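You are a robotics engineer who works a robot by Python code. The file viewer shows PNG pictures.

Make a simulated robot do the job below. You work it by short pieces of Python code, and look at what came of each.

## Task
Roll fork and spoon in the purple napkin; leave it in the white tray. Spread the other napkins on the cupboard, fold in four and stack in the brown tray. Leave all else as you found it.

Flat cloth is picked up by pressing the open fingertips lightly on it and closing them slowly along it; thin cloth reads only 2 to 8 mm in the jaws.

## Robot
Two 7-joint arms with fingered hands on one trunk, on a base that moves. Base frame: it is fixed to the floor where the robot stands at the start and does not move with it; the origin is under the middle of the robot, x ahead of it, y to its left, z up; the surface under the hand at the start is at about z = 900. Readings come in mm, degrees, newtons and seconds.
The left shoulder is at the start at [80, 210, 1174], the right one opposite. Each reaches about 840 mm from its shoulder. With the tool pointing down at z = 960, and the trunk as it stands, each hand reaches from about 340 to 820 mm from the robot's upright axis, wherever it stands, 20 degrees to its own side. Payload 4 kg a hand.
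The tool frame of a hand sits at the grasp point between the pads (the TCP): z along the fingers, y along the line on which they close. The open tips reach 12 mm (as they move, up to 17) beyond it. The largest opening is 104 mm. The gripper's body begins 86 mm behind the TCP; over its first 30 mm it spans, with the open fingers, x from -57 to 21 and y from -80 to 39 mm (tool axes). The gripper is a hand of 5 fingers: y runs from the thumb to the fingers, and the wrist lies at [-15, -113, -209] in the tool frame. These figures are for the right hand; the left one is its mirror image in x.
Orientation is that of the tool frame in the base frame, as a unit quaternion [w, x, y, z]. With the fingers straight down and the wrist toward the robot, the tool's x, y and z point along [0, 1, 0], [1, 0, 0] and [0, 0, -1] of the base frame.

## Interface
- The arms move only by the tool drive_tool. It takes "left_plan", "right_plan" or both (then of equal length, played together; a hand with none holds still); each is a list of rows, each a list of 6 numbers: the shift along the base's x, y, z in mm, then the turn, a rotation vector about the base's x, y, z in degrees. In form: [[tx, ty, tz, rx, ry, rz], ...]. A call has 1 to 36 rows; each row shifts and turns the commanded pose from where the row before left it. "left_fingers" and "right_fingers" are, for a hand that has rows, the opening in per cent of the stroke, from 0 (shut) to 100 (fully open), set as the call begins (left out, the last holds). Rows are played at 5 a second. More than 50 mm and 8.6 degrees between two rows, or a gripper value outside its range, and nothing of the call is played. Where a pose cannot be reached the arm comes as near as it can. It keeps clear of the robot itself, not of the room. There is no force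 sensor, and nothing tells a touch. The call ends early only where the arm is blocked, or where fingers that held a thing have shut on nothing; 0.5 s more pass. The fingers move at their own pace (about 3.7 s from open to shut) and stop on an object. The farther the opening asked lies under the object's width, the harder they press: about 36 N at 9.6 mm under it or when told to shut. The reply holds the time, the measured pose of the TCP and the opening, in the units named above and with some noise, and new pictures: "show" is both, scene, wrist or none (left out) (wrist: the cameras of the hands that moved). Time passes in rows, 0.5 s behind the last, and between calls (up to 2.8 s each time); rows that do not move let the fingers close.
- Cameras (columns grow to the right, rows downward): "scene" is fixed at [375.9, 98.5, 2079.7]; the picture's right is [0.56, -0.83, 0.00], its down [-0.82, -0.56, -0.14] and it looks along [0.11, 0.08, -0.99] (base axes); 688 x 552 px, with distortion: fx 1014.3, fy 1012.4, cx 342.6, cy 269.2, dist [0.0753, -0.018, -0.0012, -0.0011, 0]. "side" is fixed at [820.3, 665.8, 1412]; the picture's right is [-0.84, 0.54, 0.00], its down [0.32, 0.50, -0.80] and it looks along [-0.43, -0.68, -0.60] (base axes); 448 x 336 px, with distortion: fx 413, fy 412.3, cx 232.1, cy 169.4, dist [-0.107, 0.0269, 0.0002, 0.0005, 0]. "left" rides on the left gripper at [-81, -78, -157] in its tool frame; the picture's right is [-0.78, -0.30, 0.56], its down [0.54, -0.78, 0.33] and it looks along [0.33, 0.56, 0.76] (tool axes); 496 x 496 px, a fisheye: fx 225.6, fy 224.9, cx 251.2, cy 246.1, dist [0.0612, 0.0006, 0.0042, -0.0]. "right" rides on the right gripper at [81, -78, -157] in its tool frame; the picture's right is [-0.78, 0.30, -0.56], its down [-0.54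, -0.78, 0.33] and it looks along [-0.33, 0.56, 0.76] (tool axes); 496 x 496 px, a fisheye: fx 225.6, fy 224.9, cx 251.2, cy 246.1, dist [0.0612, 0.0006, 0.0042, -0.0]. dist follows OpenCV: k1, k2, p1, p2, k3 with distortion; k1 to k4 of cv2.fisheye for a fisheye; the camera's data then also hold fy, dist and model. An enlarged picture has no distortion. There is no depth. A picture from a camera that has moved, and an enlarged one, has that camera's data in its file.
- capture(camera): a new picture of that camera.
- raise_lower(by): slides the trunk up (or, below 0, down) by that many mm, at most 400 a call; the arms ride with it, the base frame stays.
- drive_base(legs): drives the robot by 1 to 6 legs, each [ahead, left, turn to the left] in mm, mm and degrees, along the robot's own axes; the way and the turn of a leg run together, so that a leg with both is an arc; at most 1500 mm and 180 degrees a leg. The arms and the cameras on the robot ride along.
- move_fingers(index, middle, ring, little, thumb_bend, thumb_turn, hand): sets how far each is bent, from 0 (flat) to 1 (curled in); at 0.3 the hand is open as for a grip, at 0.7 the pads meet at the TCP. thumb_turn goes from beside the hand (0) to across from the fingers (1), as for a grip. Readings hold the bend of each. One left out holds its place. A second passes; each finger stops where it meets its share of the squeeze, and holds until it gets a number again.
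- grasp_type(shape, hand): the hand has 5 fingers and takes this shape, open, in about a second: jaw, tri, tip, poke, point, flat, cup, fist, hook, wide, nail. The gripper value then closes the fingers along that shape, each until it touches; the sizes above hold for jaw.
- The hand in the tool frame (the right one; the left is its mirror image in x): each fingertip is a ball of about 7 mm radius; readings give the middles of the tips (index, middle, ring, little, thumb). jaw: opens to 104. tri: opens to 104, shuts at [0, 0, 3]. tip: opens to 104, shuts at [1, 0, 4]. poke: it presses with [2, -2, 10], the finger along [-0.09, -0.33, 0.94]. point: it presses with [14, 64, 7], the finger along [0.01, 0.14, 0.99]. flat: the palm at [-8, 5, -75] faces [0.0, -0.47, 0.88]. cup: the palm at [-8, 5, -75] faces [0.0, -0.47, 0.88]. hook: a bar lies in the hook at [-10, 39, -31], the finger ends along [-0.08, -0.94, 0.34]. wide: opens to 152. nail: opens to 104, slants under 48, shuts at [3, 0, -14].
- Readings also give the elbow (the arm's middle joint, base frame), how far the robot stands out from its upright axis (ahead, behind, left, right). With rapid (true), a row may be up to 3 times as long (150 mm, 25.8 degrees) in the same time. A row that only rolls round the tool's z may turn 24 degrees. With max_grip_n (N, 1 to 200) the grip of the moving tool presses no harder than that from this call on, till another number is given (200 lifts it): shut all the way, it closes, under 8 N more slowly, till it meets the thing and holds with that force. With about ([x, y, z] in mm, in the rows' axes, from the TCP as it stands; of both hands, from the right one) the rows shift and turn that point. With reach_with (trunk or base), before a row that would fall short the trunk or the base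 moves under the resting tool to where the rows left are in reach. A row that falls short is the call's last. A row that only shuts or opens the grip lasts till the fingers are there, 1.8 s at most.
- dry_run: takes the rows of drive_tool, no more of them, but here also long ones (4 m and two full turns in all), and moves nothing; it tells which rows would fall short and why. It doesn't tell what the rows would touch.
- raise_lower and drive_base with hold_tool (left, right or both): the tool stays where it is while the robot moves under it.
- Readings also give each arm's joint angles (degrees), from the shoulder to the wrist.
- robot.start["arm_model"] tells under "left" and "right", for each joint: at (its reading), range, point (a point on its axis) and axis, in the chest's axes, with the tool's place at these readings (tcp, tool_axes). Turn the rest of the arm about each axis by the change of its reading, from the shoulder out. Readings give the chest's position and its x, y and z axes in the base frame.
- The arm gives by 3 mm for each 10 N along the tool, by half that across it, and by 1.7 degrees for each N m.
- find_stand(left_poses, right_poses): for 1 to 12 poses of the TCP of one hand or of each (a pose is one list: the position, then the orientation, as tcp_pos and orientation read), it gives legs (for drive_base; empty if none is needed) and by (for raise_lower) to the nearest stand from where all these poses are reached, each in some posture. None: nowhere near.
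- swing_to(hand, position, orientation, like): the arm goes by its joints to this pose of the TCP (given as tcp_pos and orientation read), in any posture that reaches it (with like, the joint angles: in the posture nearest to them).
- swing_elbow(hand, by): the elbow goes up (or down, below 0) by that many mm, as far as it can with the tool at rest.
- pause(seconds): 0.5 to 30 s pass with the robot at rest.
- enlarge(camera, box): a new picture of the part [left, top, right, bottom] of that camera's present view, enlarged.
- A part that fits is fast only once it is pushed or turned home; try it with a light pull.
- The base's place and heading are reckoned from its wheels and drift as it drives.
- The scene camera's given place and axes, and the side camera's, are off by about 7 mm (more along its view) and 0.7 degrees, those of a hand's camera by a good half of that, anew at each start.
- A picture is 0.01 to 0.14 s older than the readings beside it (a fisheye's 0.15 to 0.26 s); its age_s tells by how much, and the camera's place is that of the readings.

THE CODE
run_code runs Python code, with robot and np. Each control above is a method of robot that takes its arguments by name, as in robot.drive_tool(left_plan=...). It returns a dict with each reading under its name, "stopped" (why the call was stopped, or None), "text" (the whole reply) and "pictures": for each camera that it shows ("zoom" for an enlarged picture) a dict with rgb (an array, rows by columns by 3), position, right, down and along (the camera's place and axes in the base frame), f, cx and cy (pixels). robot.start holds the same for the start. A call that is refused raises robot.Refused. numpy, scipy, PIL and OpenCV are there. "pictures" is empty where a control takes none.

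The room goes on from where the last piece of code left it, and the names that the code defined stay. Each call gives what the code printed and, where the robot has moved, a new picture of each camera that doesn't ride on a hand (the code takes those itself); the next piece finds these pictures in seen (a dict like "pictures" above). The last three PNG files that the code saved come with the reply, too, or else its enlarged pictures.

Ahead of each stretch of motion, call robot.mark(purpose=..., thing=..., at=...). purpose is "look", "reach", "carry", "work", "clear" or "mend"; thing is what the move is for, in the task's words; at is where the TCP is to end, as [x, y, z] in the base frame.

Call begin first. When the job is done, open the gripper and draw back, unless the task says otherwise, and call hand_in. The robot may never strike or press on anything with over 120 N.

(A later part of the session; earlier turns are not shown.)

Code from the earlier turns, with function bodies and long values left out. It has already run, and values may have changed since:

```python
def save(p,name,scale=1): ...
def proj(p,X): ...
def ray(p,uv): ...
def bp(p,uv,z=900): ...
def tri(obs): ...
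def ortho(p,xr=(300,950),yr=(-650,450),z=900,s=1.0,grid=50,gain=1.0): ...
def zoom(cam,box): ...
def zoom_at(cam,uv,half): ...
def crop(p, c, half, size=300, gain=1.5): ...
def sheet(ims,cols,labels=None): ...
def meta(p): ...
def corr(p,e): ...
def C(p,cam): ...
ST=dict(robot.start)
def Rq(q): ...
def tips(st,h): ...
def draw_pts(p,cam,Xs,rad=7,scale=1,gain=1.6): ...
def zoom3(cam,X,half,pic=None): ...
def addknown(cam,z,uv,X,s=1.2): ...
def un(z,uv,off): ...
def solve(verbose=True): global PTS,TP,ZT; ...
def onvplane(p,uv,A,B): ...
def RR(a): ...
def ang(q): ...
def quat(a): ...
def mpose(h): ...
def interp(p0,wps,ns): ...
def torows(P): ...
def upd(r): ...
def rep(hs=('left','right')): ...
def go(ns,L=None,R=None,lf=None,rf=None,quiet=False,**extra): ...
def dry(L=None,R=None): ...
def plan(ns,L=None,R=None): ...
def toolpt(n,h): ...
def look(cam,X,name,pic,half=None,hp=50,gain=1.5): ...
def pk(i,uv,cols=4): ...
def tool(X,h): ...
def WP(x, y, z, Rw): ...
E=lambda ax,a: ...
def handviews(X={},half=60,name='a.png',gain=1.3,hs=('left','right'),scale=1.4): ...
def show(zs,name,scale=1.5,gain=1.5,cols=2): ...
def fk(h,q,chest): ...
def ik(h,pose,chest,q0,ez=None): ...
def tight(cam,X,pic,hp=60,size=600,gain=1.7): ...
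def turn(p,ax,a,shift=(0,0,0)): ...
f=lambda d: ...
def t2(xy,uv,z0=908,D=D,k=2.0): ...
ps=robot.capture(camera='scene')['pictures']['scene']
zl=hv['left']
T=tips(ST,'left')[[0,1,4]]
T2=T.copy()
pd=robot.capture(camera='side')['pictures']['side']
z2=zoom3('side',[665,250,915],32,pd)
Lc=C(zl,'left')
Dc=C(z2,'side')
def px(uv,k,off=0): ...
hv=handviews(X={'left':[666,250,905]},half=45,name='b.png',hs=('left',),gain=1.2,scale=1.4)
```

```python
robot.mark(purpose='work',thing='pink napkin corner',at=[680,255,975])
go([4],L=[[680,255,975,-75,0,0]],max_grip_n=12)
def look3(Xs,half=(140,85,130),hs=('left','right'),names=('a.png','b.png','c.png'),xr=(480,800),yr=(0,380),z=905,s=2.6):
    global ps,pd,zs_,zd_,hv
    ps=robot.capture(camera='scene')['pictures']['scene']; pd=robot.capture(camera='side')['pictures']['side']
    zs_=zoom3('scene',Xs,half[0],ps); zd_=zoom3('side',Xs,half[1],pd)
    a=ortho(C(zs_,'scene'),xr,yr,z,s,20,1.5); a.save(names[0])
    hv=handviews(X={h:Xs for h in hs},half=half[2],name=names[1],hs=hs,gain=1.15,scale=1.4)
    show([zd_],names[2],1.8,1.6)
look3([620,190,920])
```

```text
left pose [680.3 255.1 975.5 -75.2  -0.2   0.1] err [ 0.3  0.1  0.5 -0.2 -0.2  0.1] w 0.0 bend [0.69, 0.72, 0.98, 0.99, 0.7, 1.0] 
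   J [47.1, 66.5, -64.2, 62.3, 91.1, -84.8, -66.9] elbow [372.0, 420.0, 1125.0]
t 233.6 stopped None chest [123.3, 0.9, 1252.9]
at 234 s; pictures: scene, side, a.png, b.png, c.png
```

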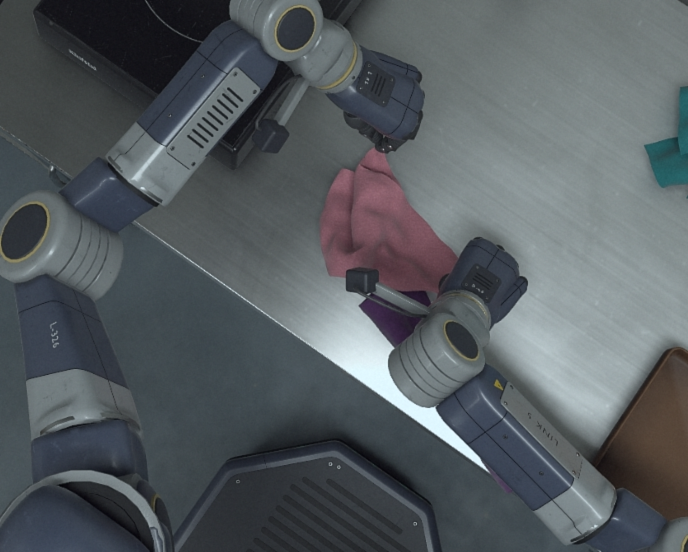

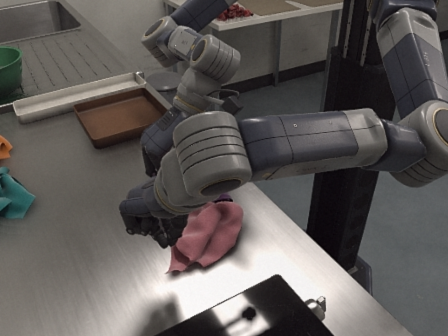

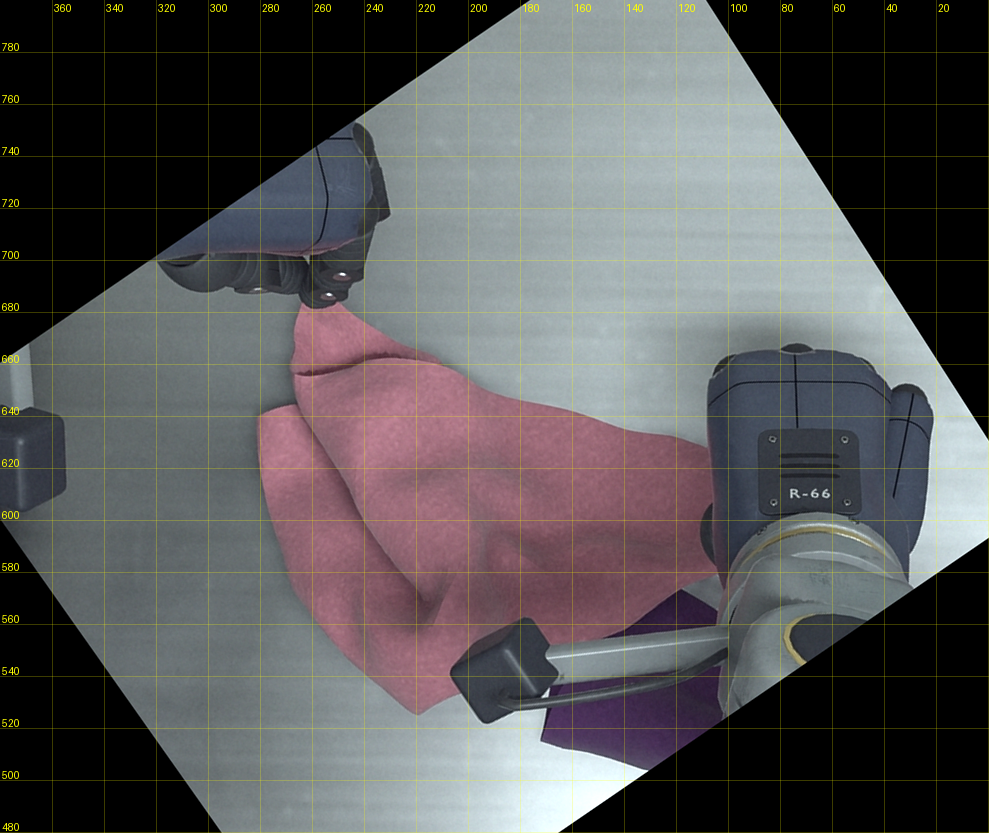

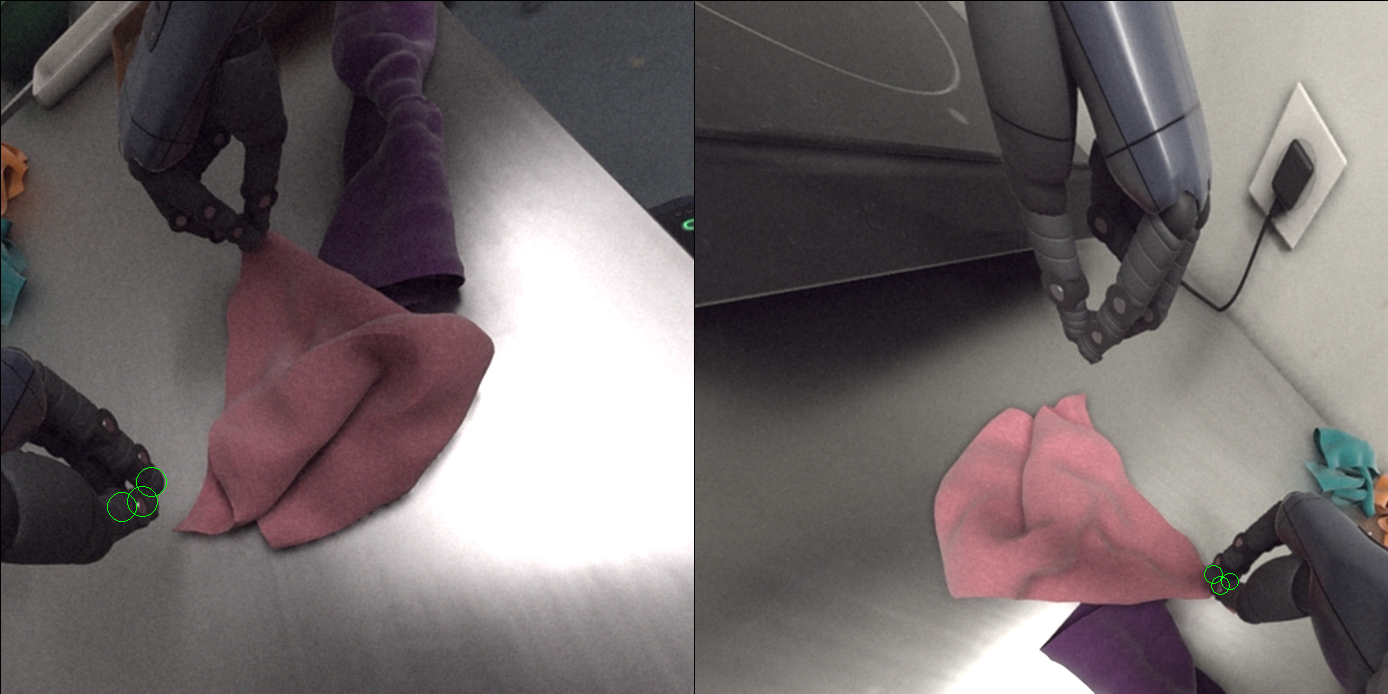

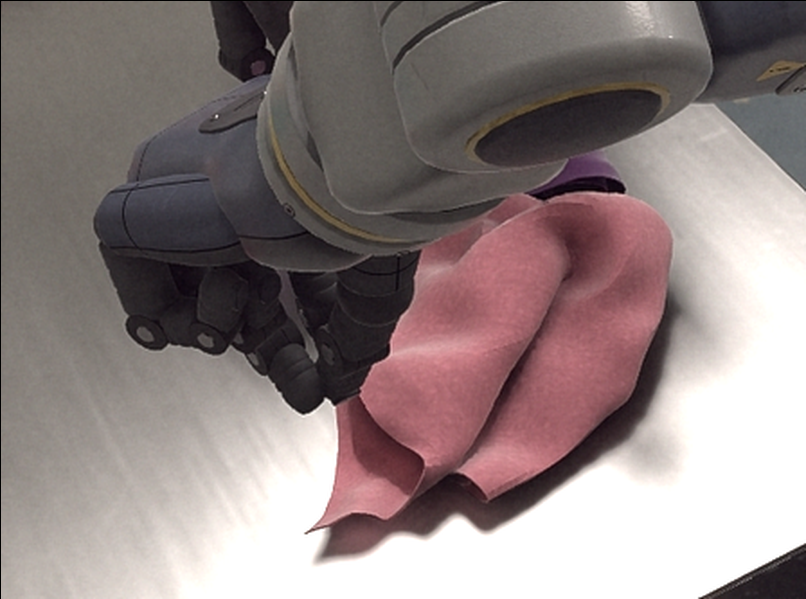

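```python
Xc=[668,252,912]
zl=zoom3('left',Xc,32,hv['left_full']); zr=zoom3('right',Xc,30,hv['right_full']); z2=zoom3('side',Xc,30,pd); z1=zoom3('scene',Xc,42,ps)
show([zl,zr,z2,z1],'a.png',1.2,1.3)
for z in (zl,zr,z2,z1): print(z['rgb'].shape)
```

```text
(496, 496, 3)
(496, 496, 3)
(333, 448, 3)
(548, 688, 3)
at 234 s; pictures: a.png
```

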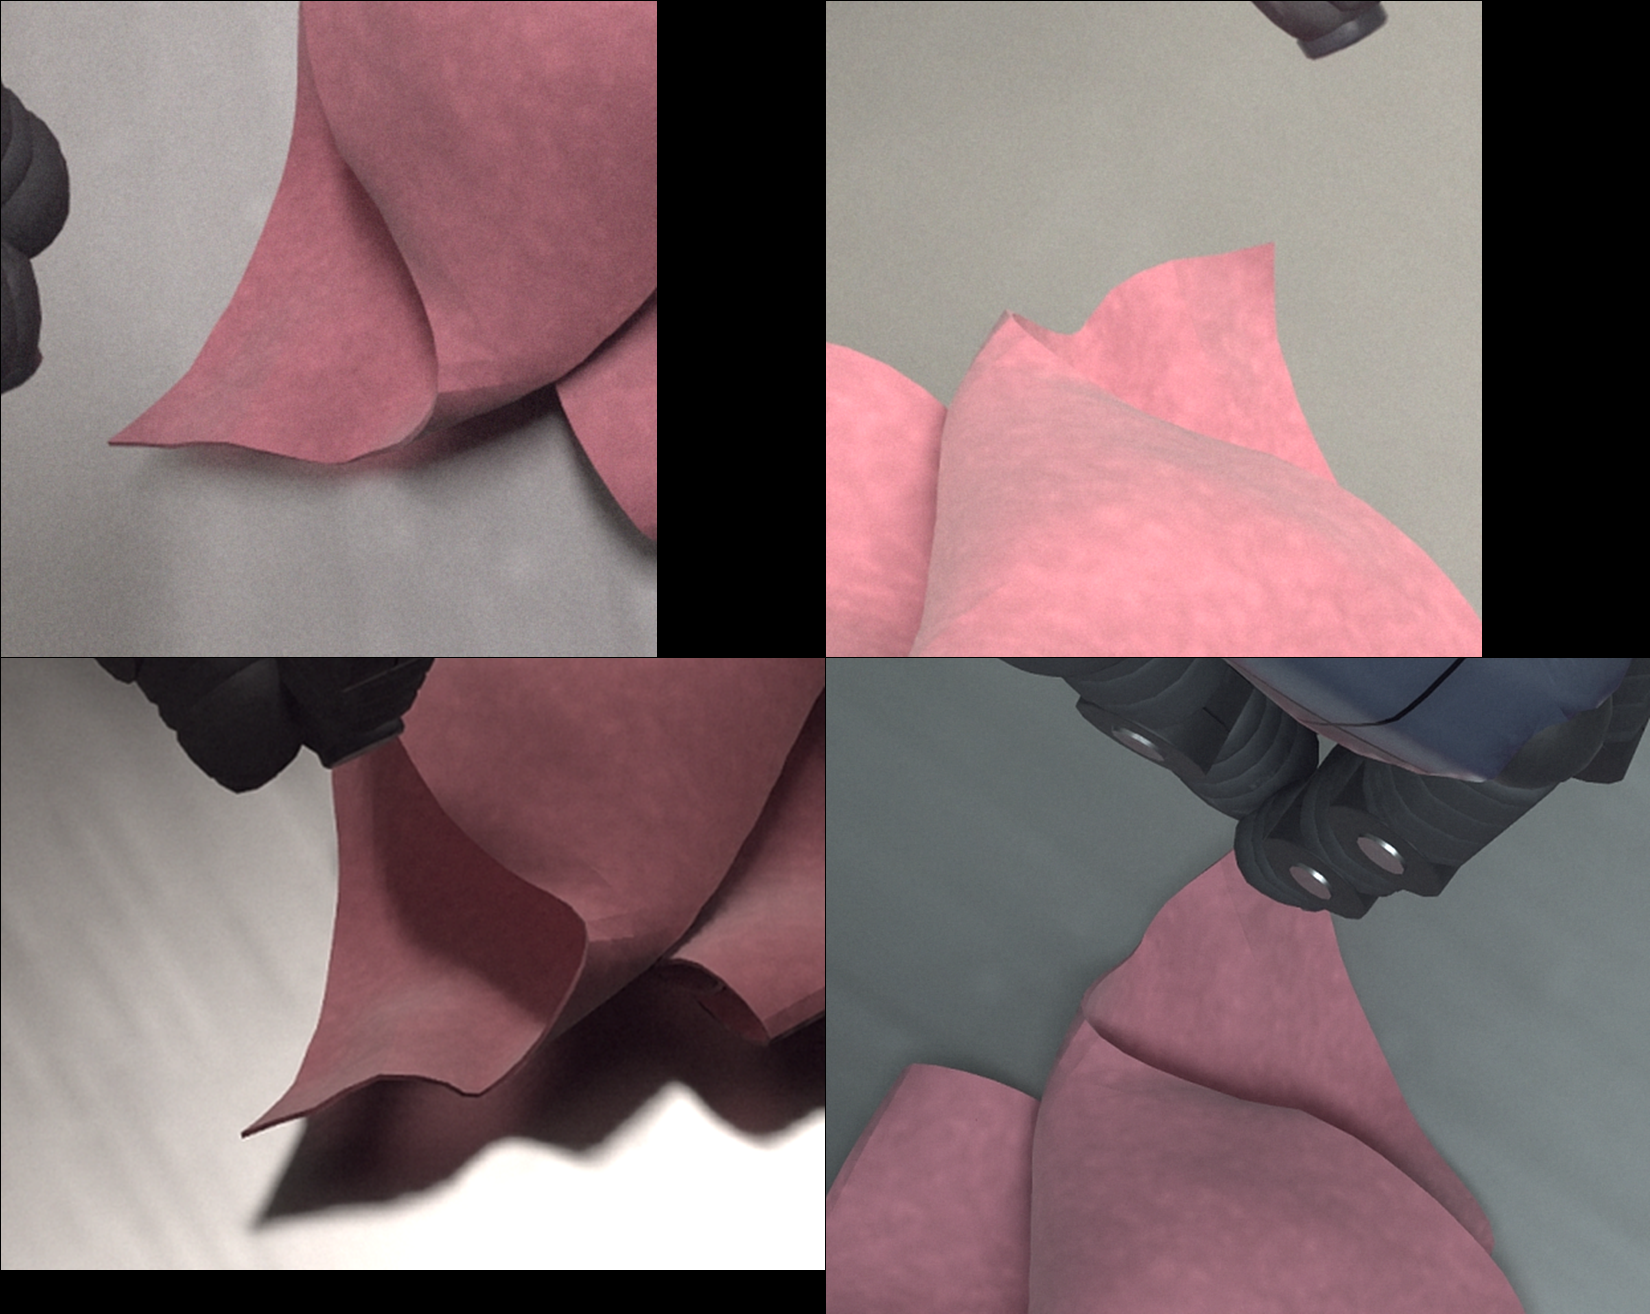

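```python
Lc=C(zl,'left');Rc=C(zr,'right');Dc=C(z2,'side');Sc=C(z1,'scene')
def unshow(zs,i,uv,scale,cols=2):
    W=max(z['rgb'].shape[1] for z in zs);H=max(z['rgb'].shape[0] for z in zs); z=zs[i]
    k=min(W/z['rgb'].shape[1],H/z['rgb'].shape[0])*scale
    return (np.array(uv,float)-[(i%cols)*int(W*scale),(i//cols)*int(H*scale)]+.5)/k-.5
zs=[zl,zr,z2,z1]; cs=[Lc,Rc,Dc,Sc]
def T3(d,scale=1.2): return tri([(cs[i],unshow(zs,i,uv,scale)) for i,uv in d.items()])
print('tip',T3({0:(108,442),1:(1274,241),2:(242,1135)}))
print('dip',T3({0:(335,462),1:(1075,333),2:(472,1095)}))
print('curl top',T3({0:(437,370),1:(1012,314),2:(585,925),3:(1085,1015)}))
for uv in [(1200,1085),(1300,1108),(1400,1165),(1490,1245)]: print('lip',bp(Sc,unshow(zs,3,uv,1.2),922).round(1))
for uv in [(1335,930),(1375,1040),(1430,1145),(1490,1225)]: print('A',bp(Sc,unshow(zs,3,uv,1.2),905).round(1))
```

```text
tip (array([696.2, 259.4, 909.3]), [0.4, 0.2, 0.5])
dip (array([669.6, 266.2, 905. ]), [1.7, 1.9, 0.5])
curl top (array([652.3, 263.5, 922.1]), [1.0, 0.5, 0.2, 1.1])
lip [653.4 248.4 922. ]
lip [657.7 237.  922. ]
lip [658.7 223.3 922. ]
lip [656.6 209.  922. ]
A [682.5 247.9 905. ]
A [673.9 236.2 905. ]
A [666.8 223.5 905. ]
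A [662.7 212.  905. ]
at 234 s; pictures: none, as the robot has not moved
```

```python
Lw=[[690,258,985,-45,0,0],[700,260,965,5,0,0],[700,260,922,18,0,0],[683,253,918,18,0,0],[681.5,252.5,909.6,18,0,0]]
Rw=[[598,82,925,0,0,0],[596,60,975,0,0,0],[600,-20,1010,5,0,0],[600,-20,1010,5,0,0],[600,-20,1010,5,0,0]]
r=dry(L=Lw,R=Rw)
robot.mark(purpose='mend',thing='pink napkin corner',at=[681.5,252.5,910])
go([6,6,4,2,2],L=Lw,R=Rw,lf=43,rf=45,max_grip_n=8)
hv=handviews(X={'left':[675,252,908]},half=48,name='b.png',hs=('left',),gain=1.2,scale=1.4)
pd=robot.capture(camera='side')['pictures']['side']; z2=zoom3('side',[675,252,915],32,pd)
show([hv['left'],z2],'b.png',1.5,1.4)
```

```text
every row is in reach
left fingertips at the last pose, as now bent (base frame): [[689.0, 244.0, 905.0], [678.0, 260.0, 908.0], [668.0, 274.0, 968.0], [662.0, 285.0, 974.0], [679.0, 249.0, 908.0]]
right fingertips at the last pose, as now bent (base frame): [[600.0, -11.0, 1007.0], [603.0, -27.0, 1007.0], [599.0, -45.0, 1077.0], [598.0, -57.0, 1081.0], [595.0, -20.0, 1009.0]]
left pose [681.6 251.3 912.4  17.7   0.2   0.1] err [ 0.1 -1.2  2.8 -0.3  0.2  0.1] w 44.8 bend [0.53, 0.53, 0.95, 0.96, 0.52, 1.0] 
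   J [51.4, 49.9, -77.8, 91.4, 21.3, -76.0, 50.5] elbow [327.0, 398.0, 1057.0]
right pose [ 600.1  -20.3 1010.6    4.9    0.2    0.3] err [ 0.1 -0.3  0.6 -0.1  0.2  0.3] w 45.9 bend [0.52, 0.52, 0.95, 0.96, 0.53, 1.0] 
   J [19.7, 60.0, -72.6, 105.1, 28.8, -96.5, 61.4] elbow [434.0, -316.0, 1099.0]
t 238.6 stopped None chest [122.1, -0.4, 1253.5]
at 239 s; pictures: scene, side, b.png
```

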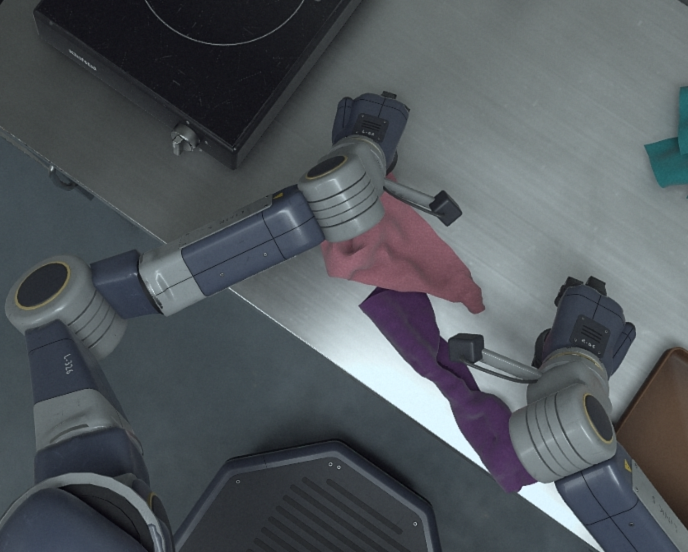

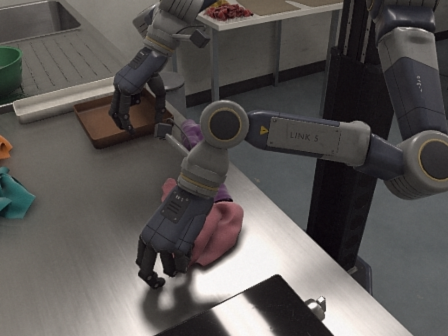

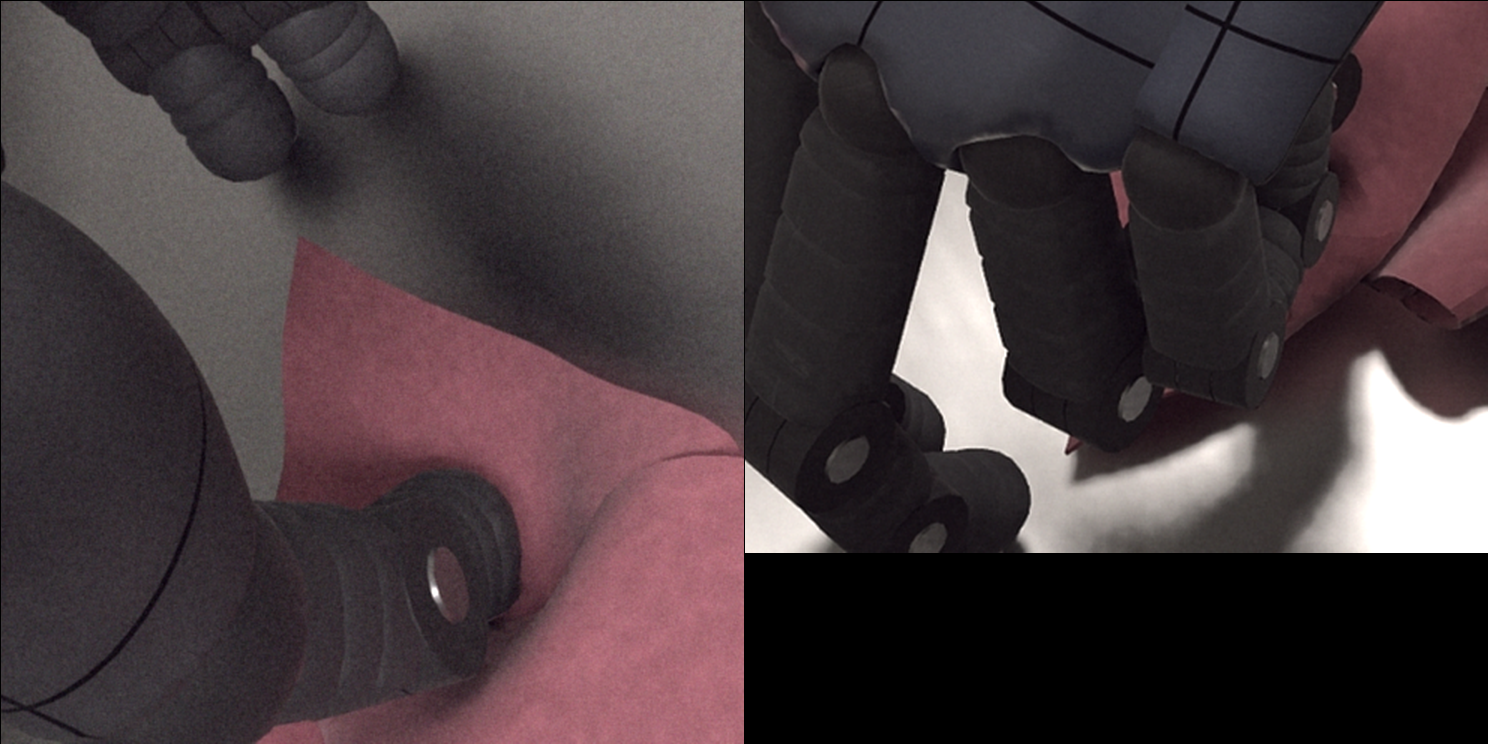

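```python
u=np.array([np.cos(np.radians(18)),np.sin(np.radians(18))])
p=np.array([681.5,252.5])-u*13
go([6],L=[[p[0],p[1],909.3,18,-0.5,0]],lf=17,max_grip_n=7)
hv=handviews(X={'left':[668,250,908]},half=45,name='b.png',hs=('left',),gain=1.2,scale=1.4)
pd=robot.capture(camera='side')['pictures']['side']; z2=zoom3('side',[670,252,912],26,pd)
show([hv['left'],z2],'b.png',1.5,1.4)
```

```text
left pose [669.8 247.7 911.1  17.7  -0.3  -0. ] err [ 0.7 -0.8  1.8 -0.3  0.2 -0. ] w 15.2 bend [0.68, 0.68, 1.0, 1.0, 0.64, 1.0] 
   J [53.4, 48.1, -79.2, 94.5, 19.3, -76.9, 51.2] elbow [316.0, 398.0, 1050.0]
t 240.2 stopped None chest [122.5, -0.1, 1253.4]
at 241 s; pictures: scene, side, b.png
```

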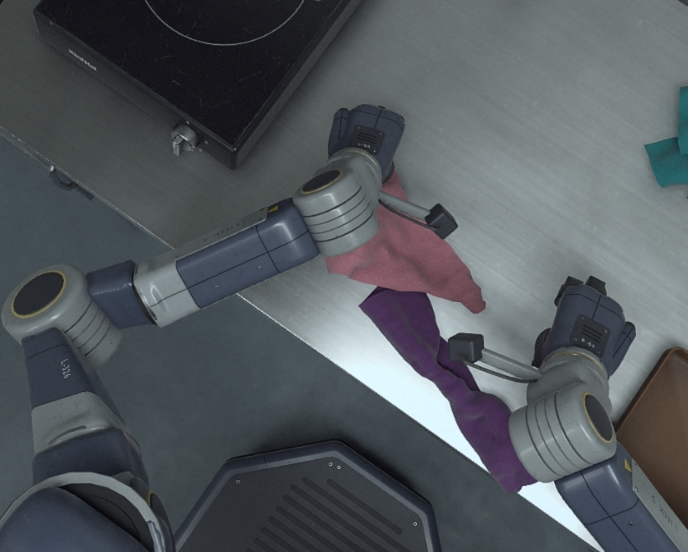

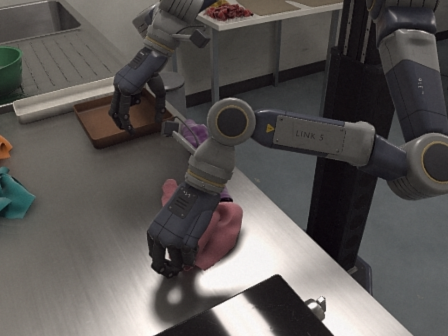

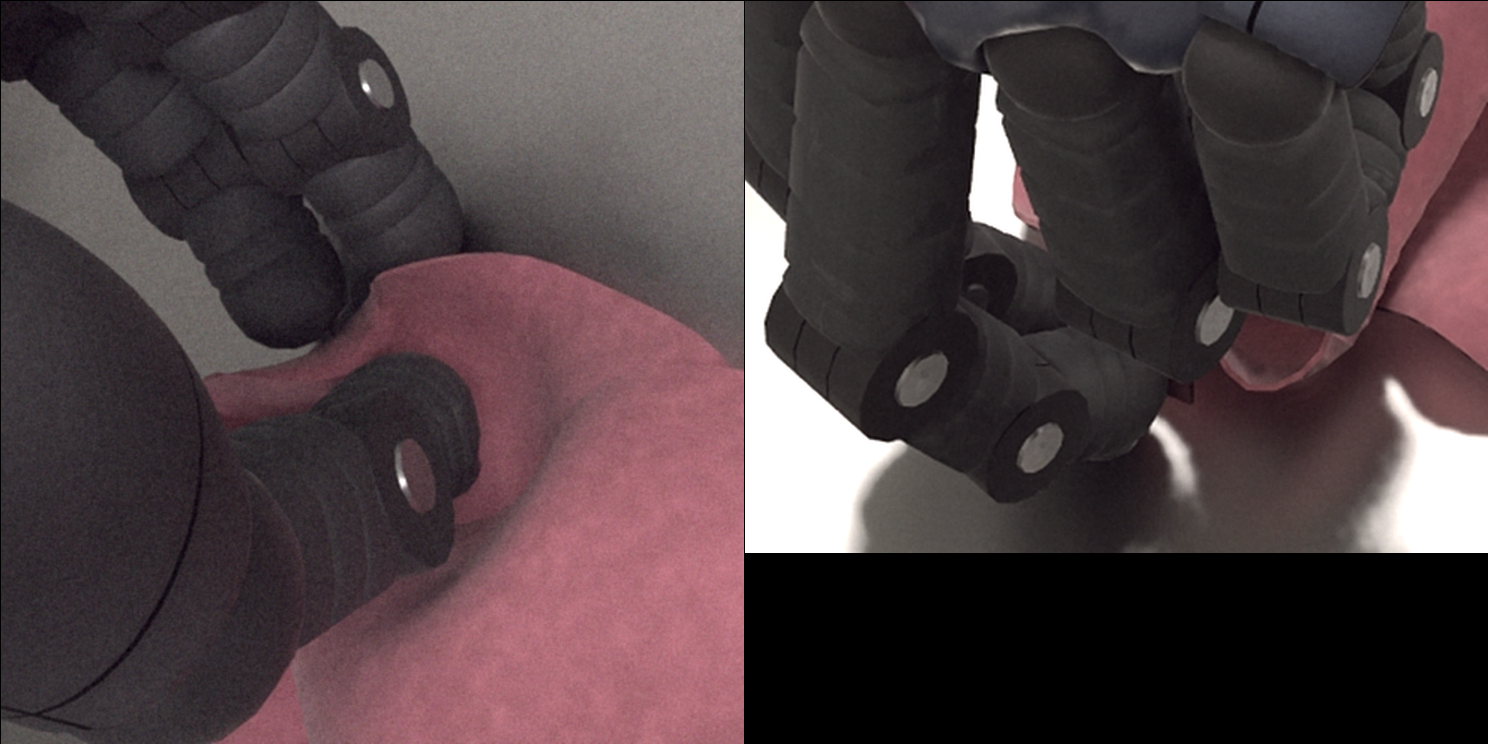

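```python
p=np.array([681.5,252.5])-u*18
go([4],L=[[p[0],p[1],909.3,18,-0.5,0]],lf=0,max_grip_n=14)
robot.mark(purpose='work',thing='pink napkin corner',at=[655,240,985])
go([2,3],L=[[663,246,925,16,0,0],[655,240,985,8,0,0]])
look3([620,190,935])
```

```text
left pose [665.  246.6 911.7  17.8  -0.4   0. ] err [ 0.6 -0.3  2.4 -0.2  0.1  0. ] w 4.4 bend [0.7, 0.71, 1.0, 1.0, 0.68, 1.0] 
   J [54.2, 48.4, -80.4, 95.7, 19.4, -77.2, 52.1] elbow [314.0, 401.0, 1051.0]
t 242.0 stopped None chest [122.4, -0.3, 1252.8]
left pose [655.2 239.8 985.2   7.9   0.2   0. ] err [ 0.2 -0.2  0.2 -0.1  0.2  0. ] w 1.5 bend [0.7, 0.71, 1.0, 1.0, 0.69, 1.0] 
   J [54.5, 56.5, -73.8, 102.6, 33.1, -83.2, 42.3] elbow [328.0, 421.0, 1082.0]
t 243.5 stopped None chest [122.8, 0.1, 1252.1]
at 244 s; pictures: scene, side, a.png, b.png, c.png
```

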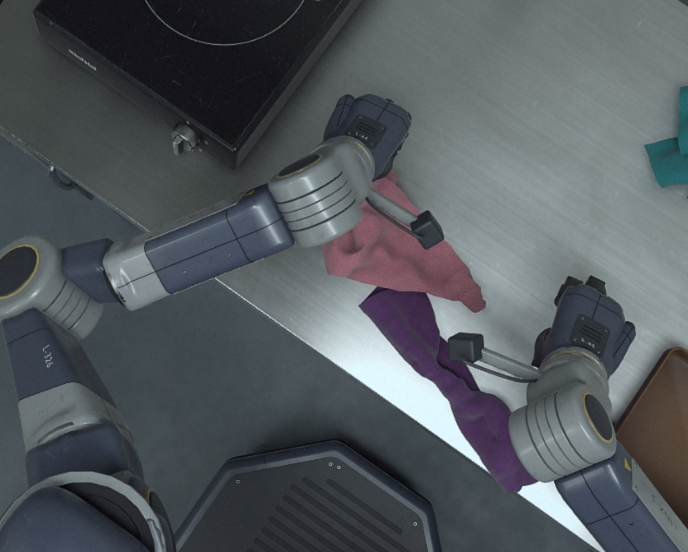

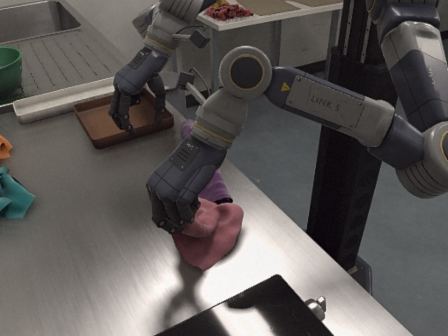

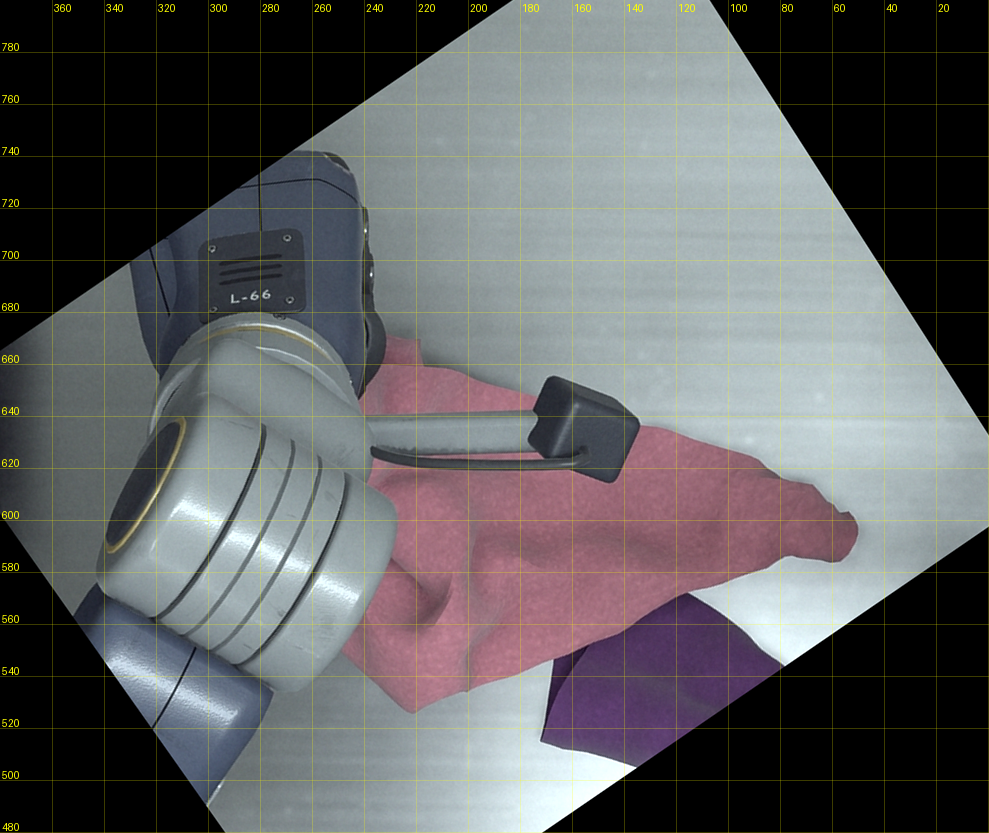

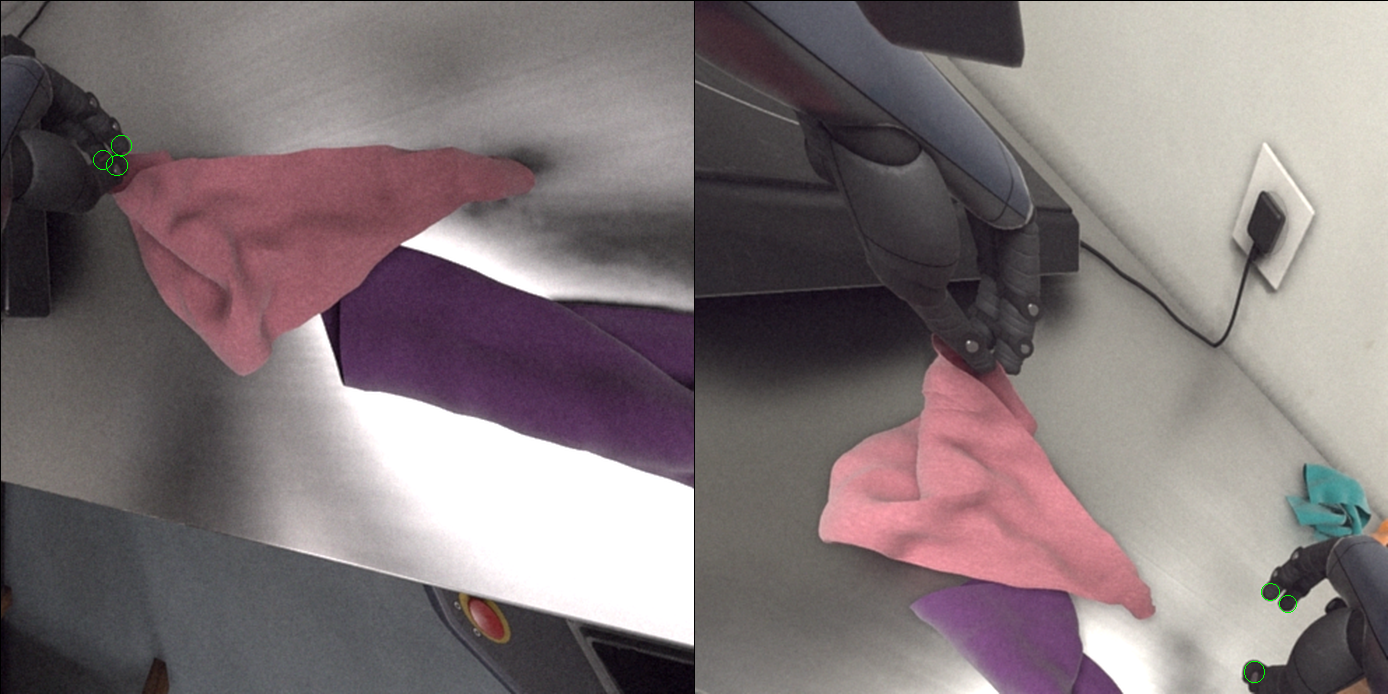

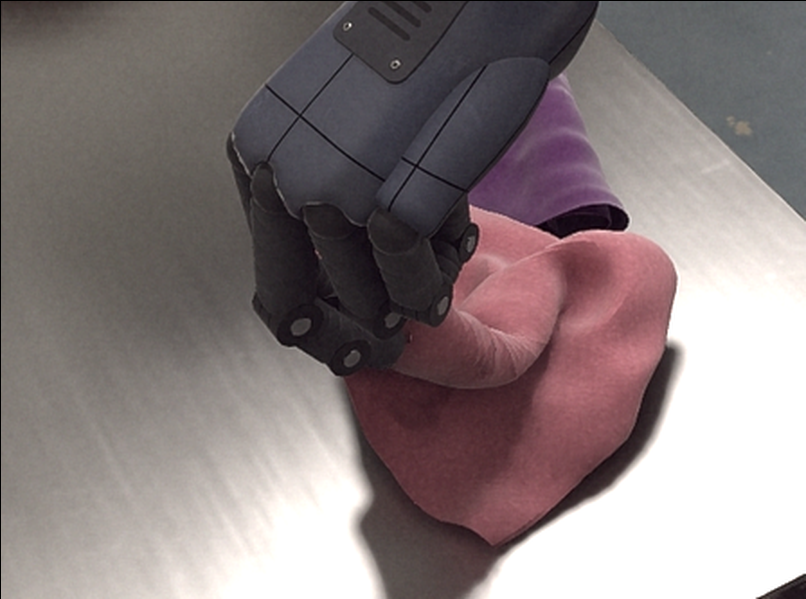

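```python
robot.mark(purpose='work',thing='pink napkin',at=[630,225,1080])
go([5],L=[[630,225,1080,0,0,0]])
look3([600,190,975],half=(140,110,150))
```

```text
left pose [ 630.1  223.9 1080.5   -0.2    0.2   -0. ] err [ 0.1 -1.1  0.5 -0.2  0.2 -0. ] w 1.5 bend [0.7, 0.71, 1.0, 1.0, 0.69, 1.0] 
   J [51.9, 67.2, -62.4, 108.7, 48.2, -94.1, 38.2] elbow [355.0, 435.0, 1128.0]
t 245.0 stopped None chest [122.9, 0.2, 1252.4]
at 246 s; pictures: scene, side, a.png, b.png, c.png
```

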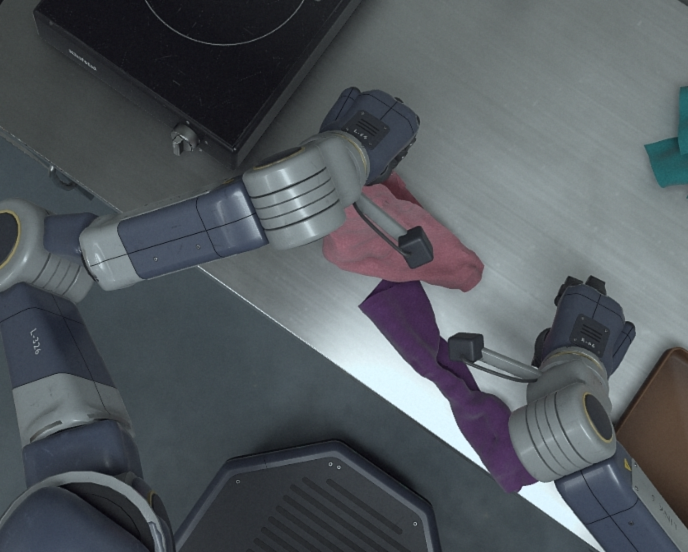

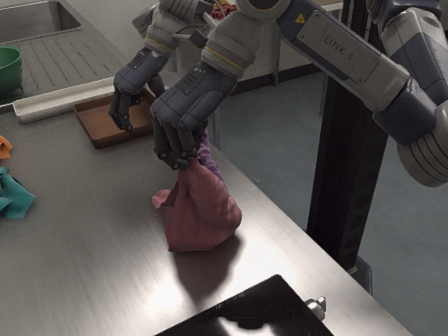

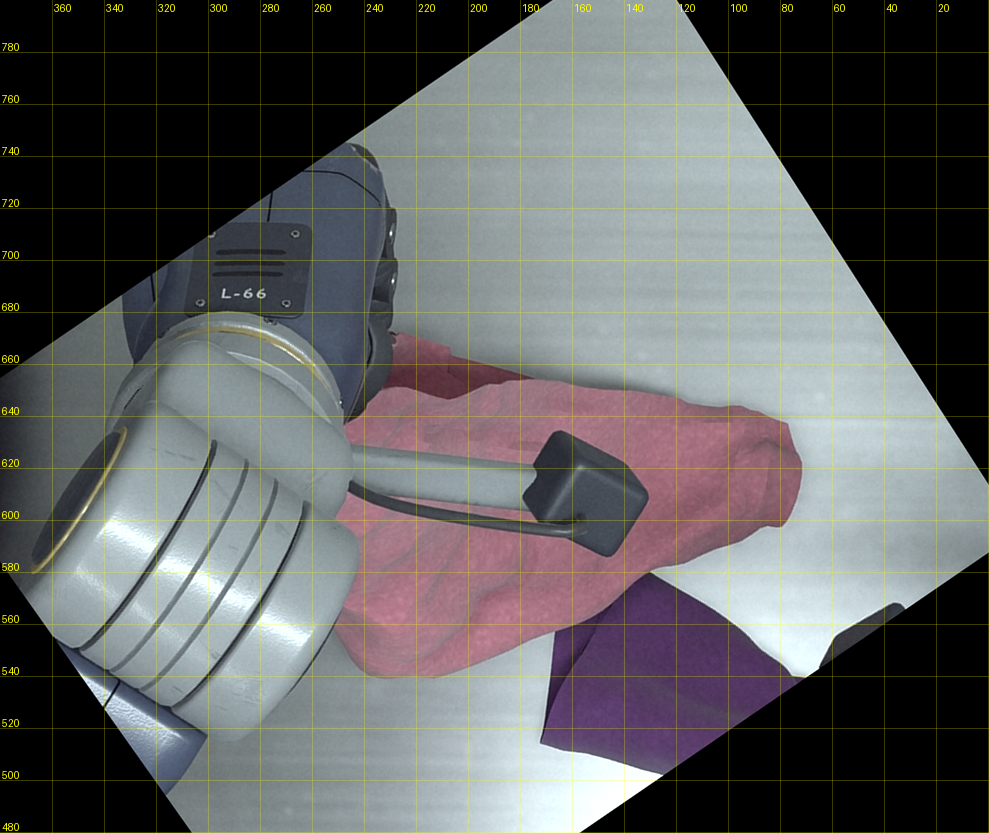

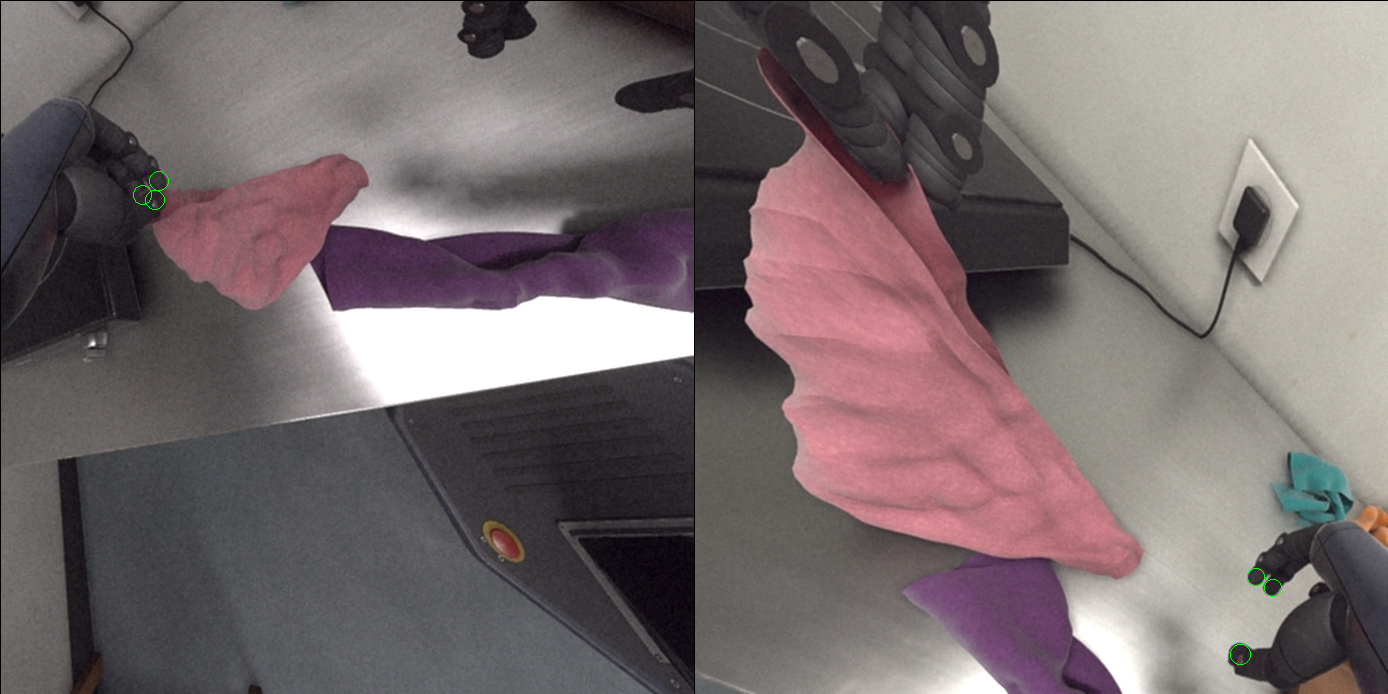

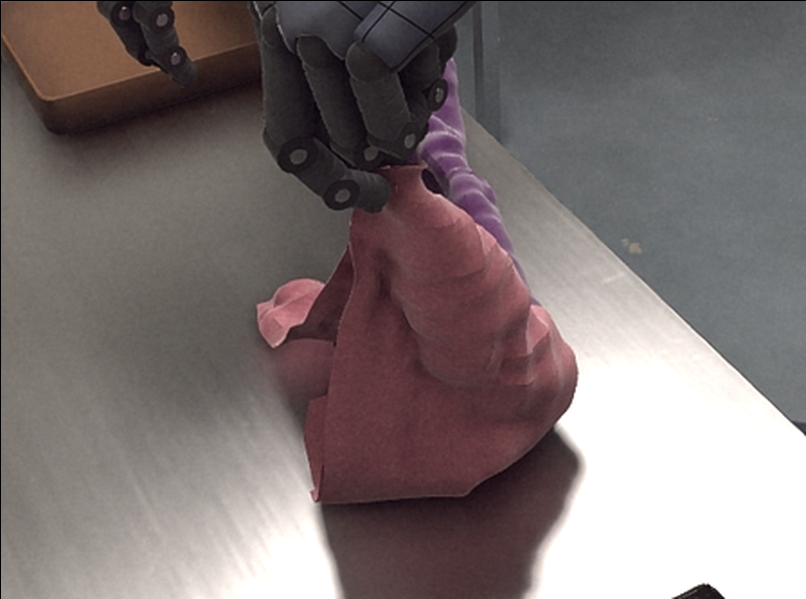

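```python
robot.mark(purpose='work',thing='pink napkin',at=[600,212,1178])
go([5,2],L=[[600,212,1178,-8,0,0],[600,212,1178,-8,0,0]])
look3([600,190,1010],half=(150,130,170))
```

```text
left pose [ 600.3  211.3 1178.4   -8.1    0.3    0.3] err [ 0.3 -0.7  0.4 -0.1  0.3  0.3] w 1.5 bend [0.7, 0.71, 1.0, 1.0, 0.69, 1.0] 
   J [50.9, 83.1, -51.6, 108.2, 68.1, -101.1, 36.7] elbow [375.0, 449.0, 1204.0]
t 247.0 stopped None chest [123.1, 0.1, 1252.2]
at 248 s; pictures: scene, side, a.png, b.png, c.png
```

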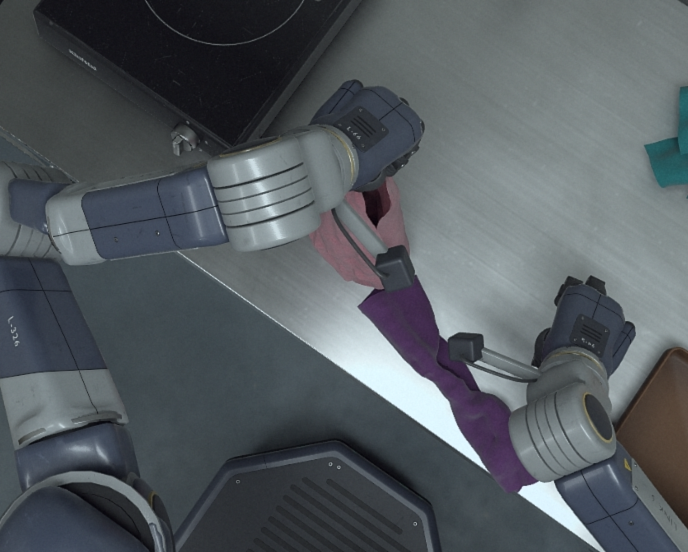

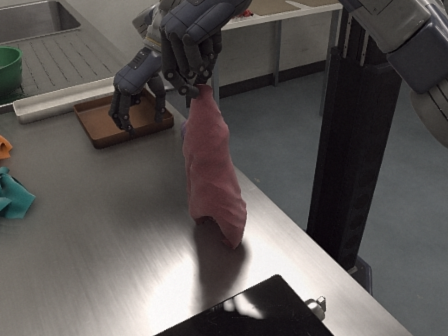

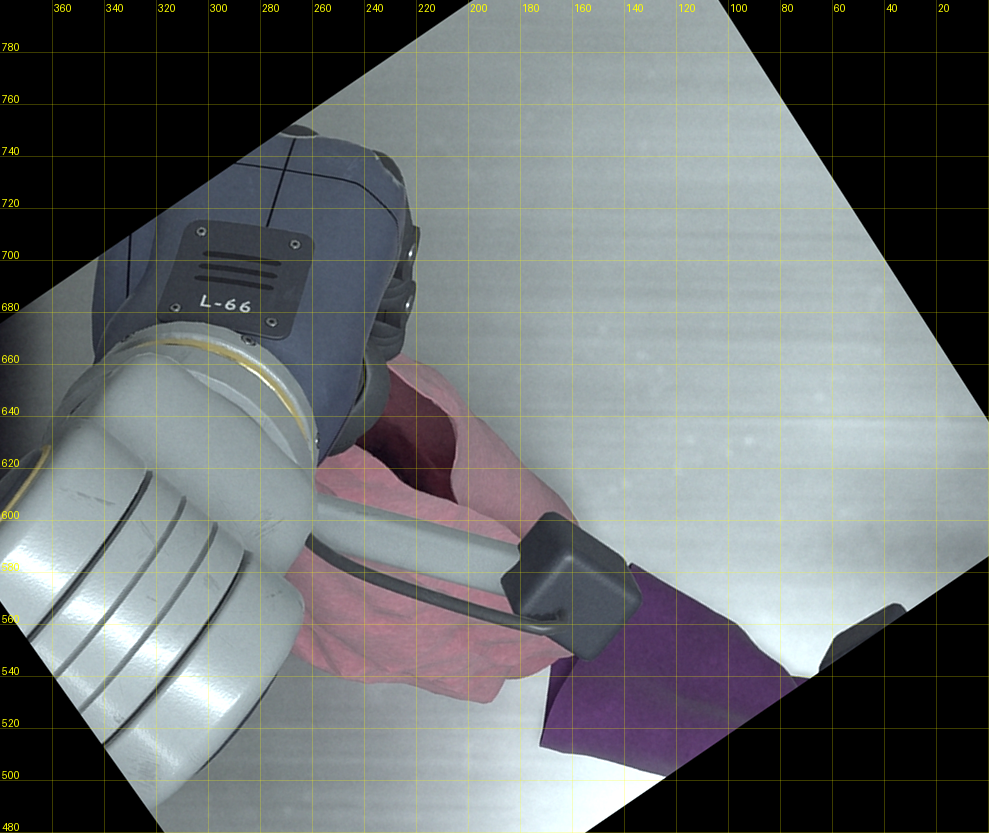

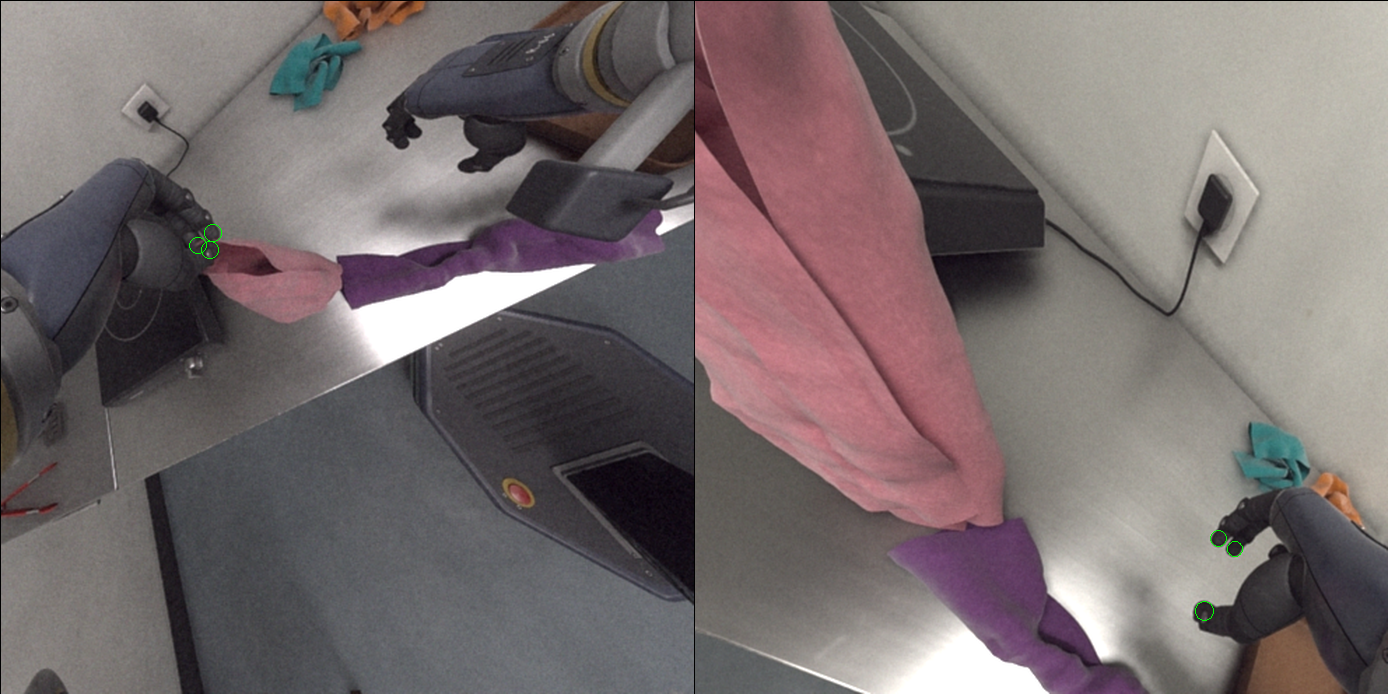

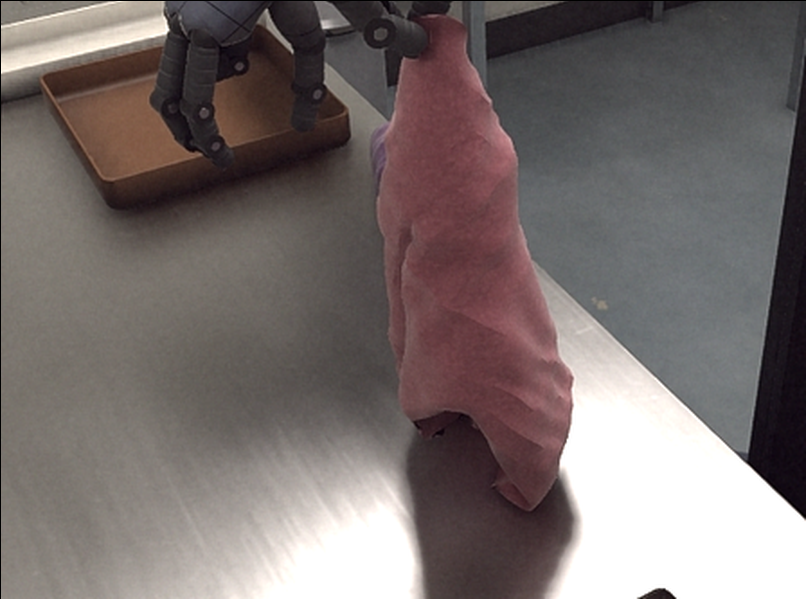

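```python
pd=robot.capture(camera='side')['pictures']['side']; pr=robot.capture(camera='right')['pictures']['right']; pl=robot.capture(camera='left')['pictures']['left']; ps=robot.capture(camera='scene')['pictures']['scene']
Xc=[590,205,950]
zs=[zoom3('side',Xc,62,pd),zoom3('right',[585,190,975],75,pr),zoom3('left',[585,195,1020],55,pl),zoom3('scene',[590,195,960],80,ps)]
cs=[C(z,c) for z,c in zip(zs,['side','right','left','scene'])]
show(zs,'a.png',1.3,1.4)
save(pr,'b.png',1.6)
```

```text
at 248 s; pictures: a.png, b.png
```

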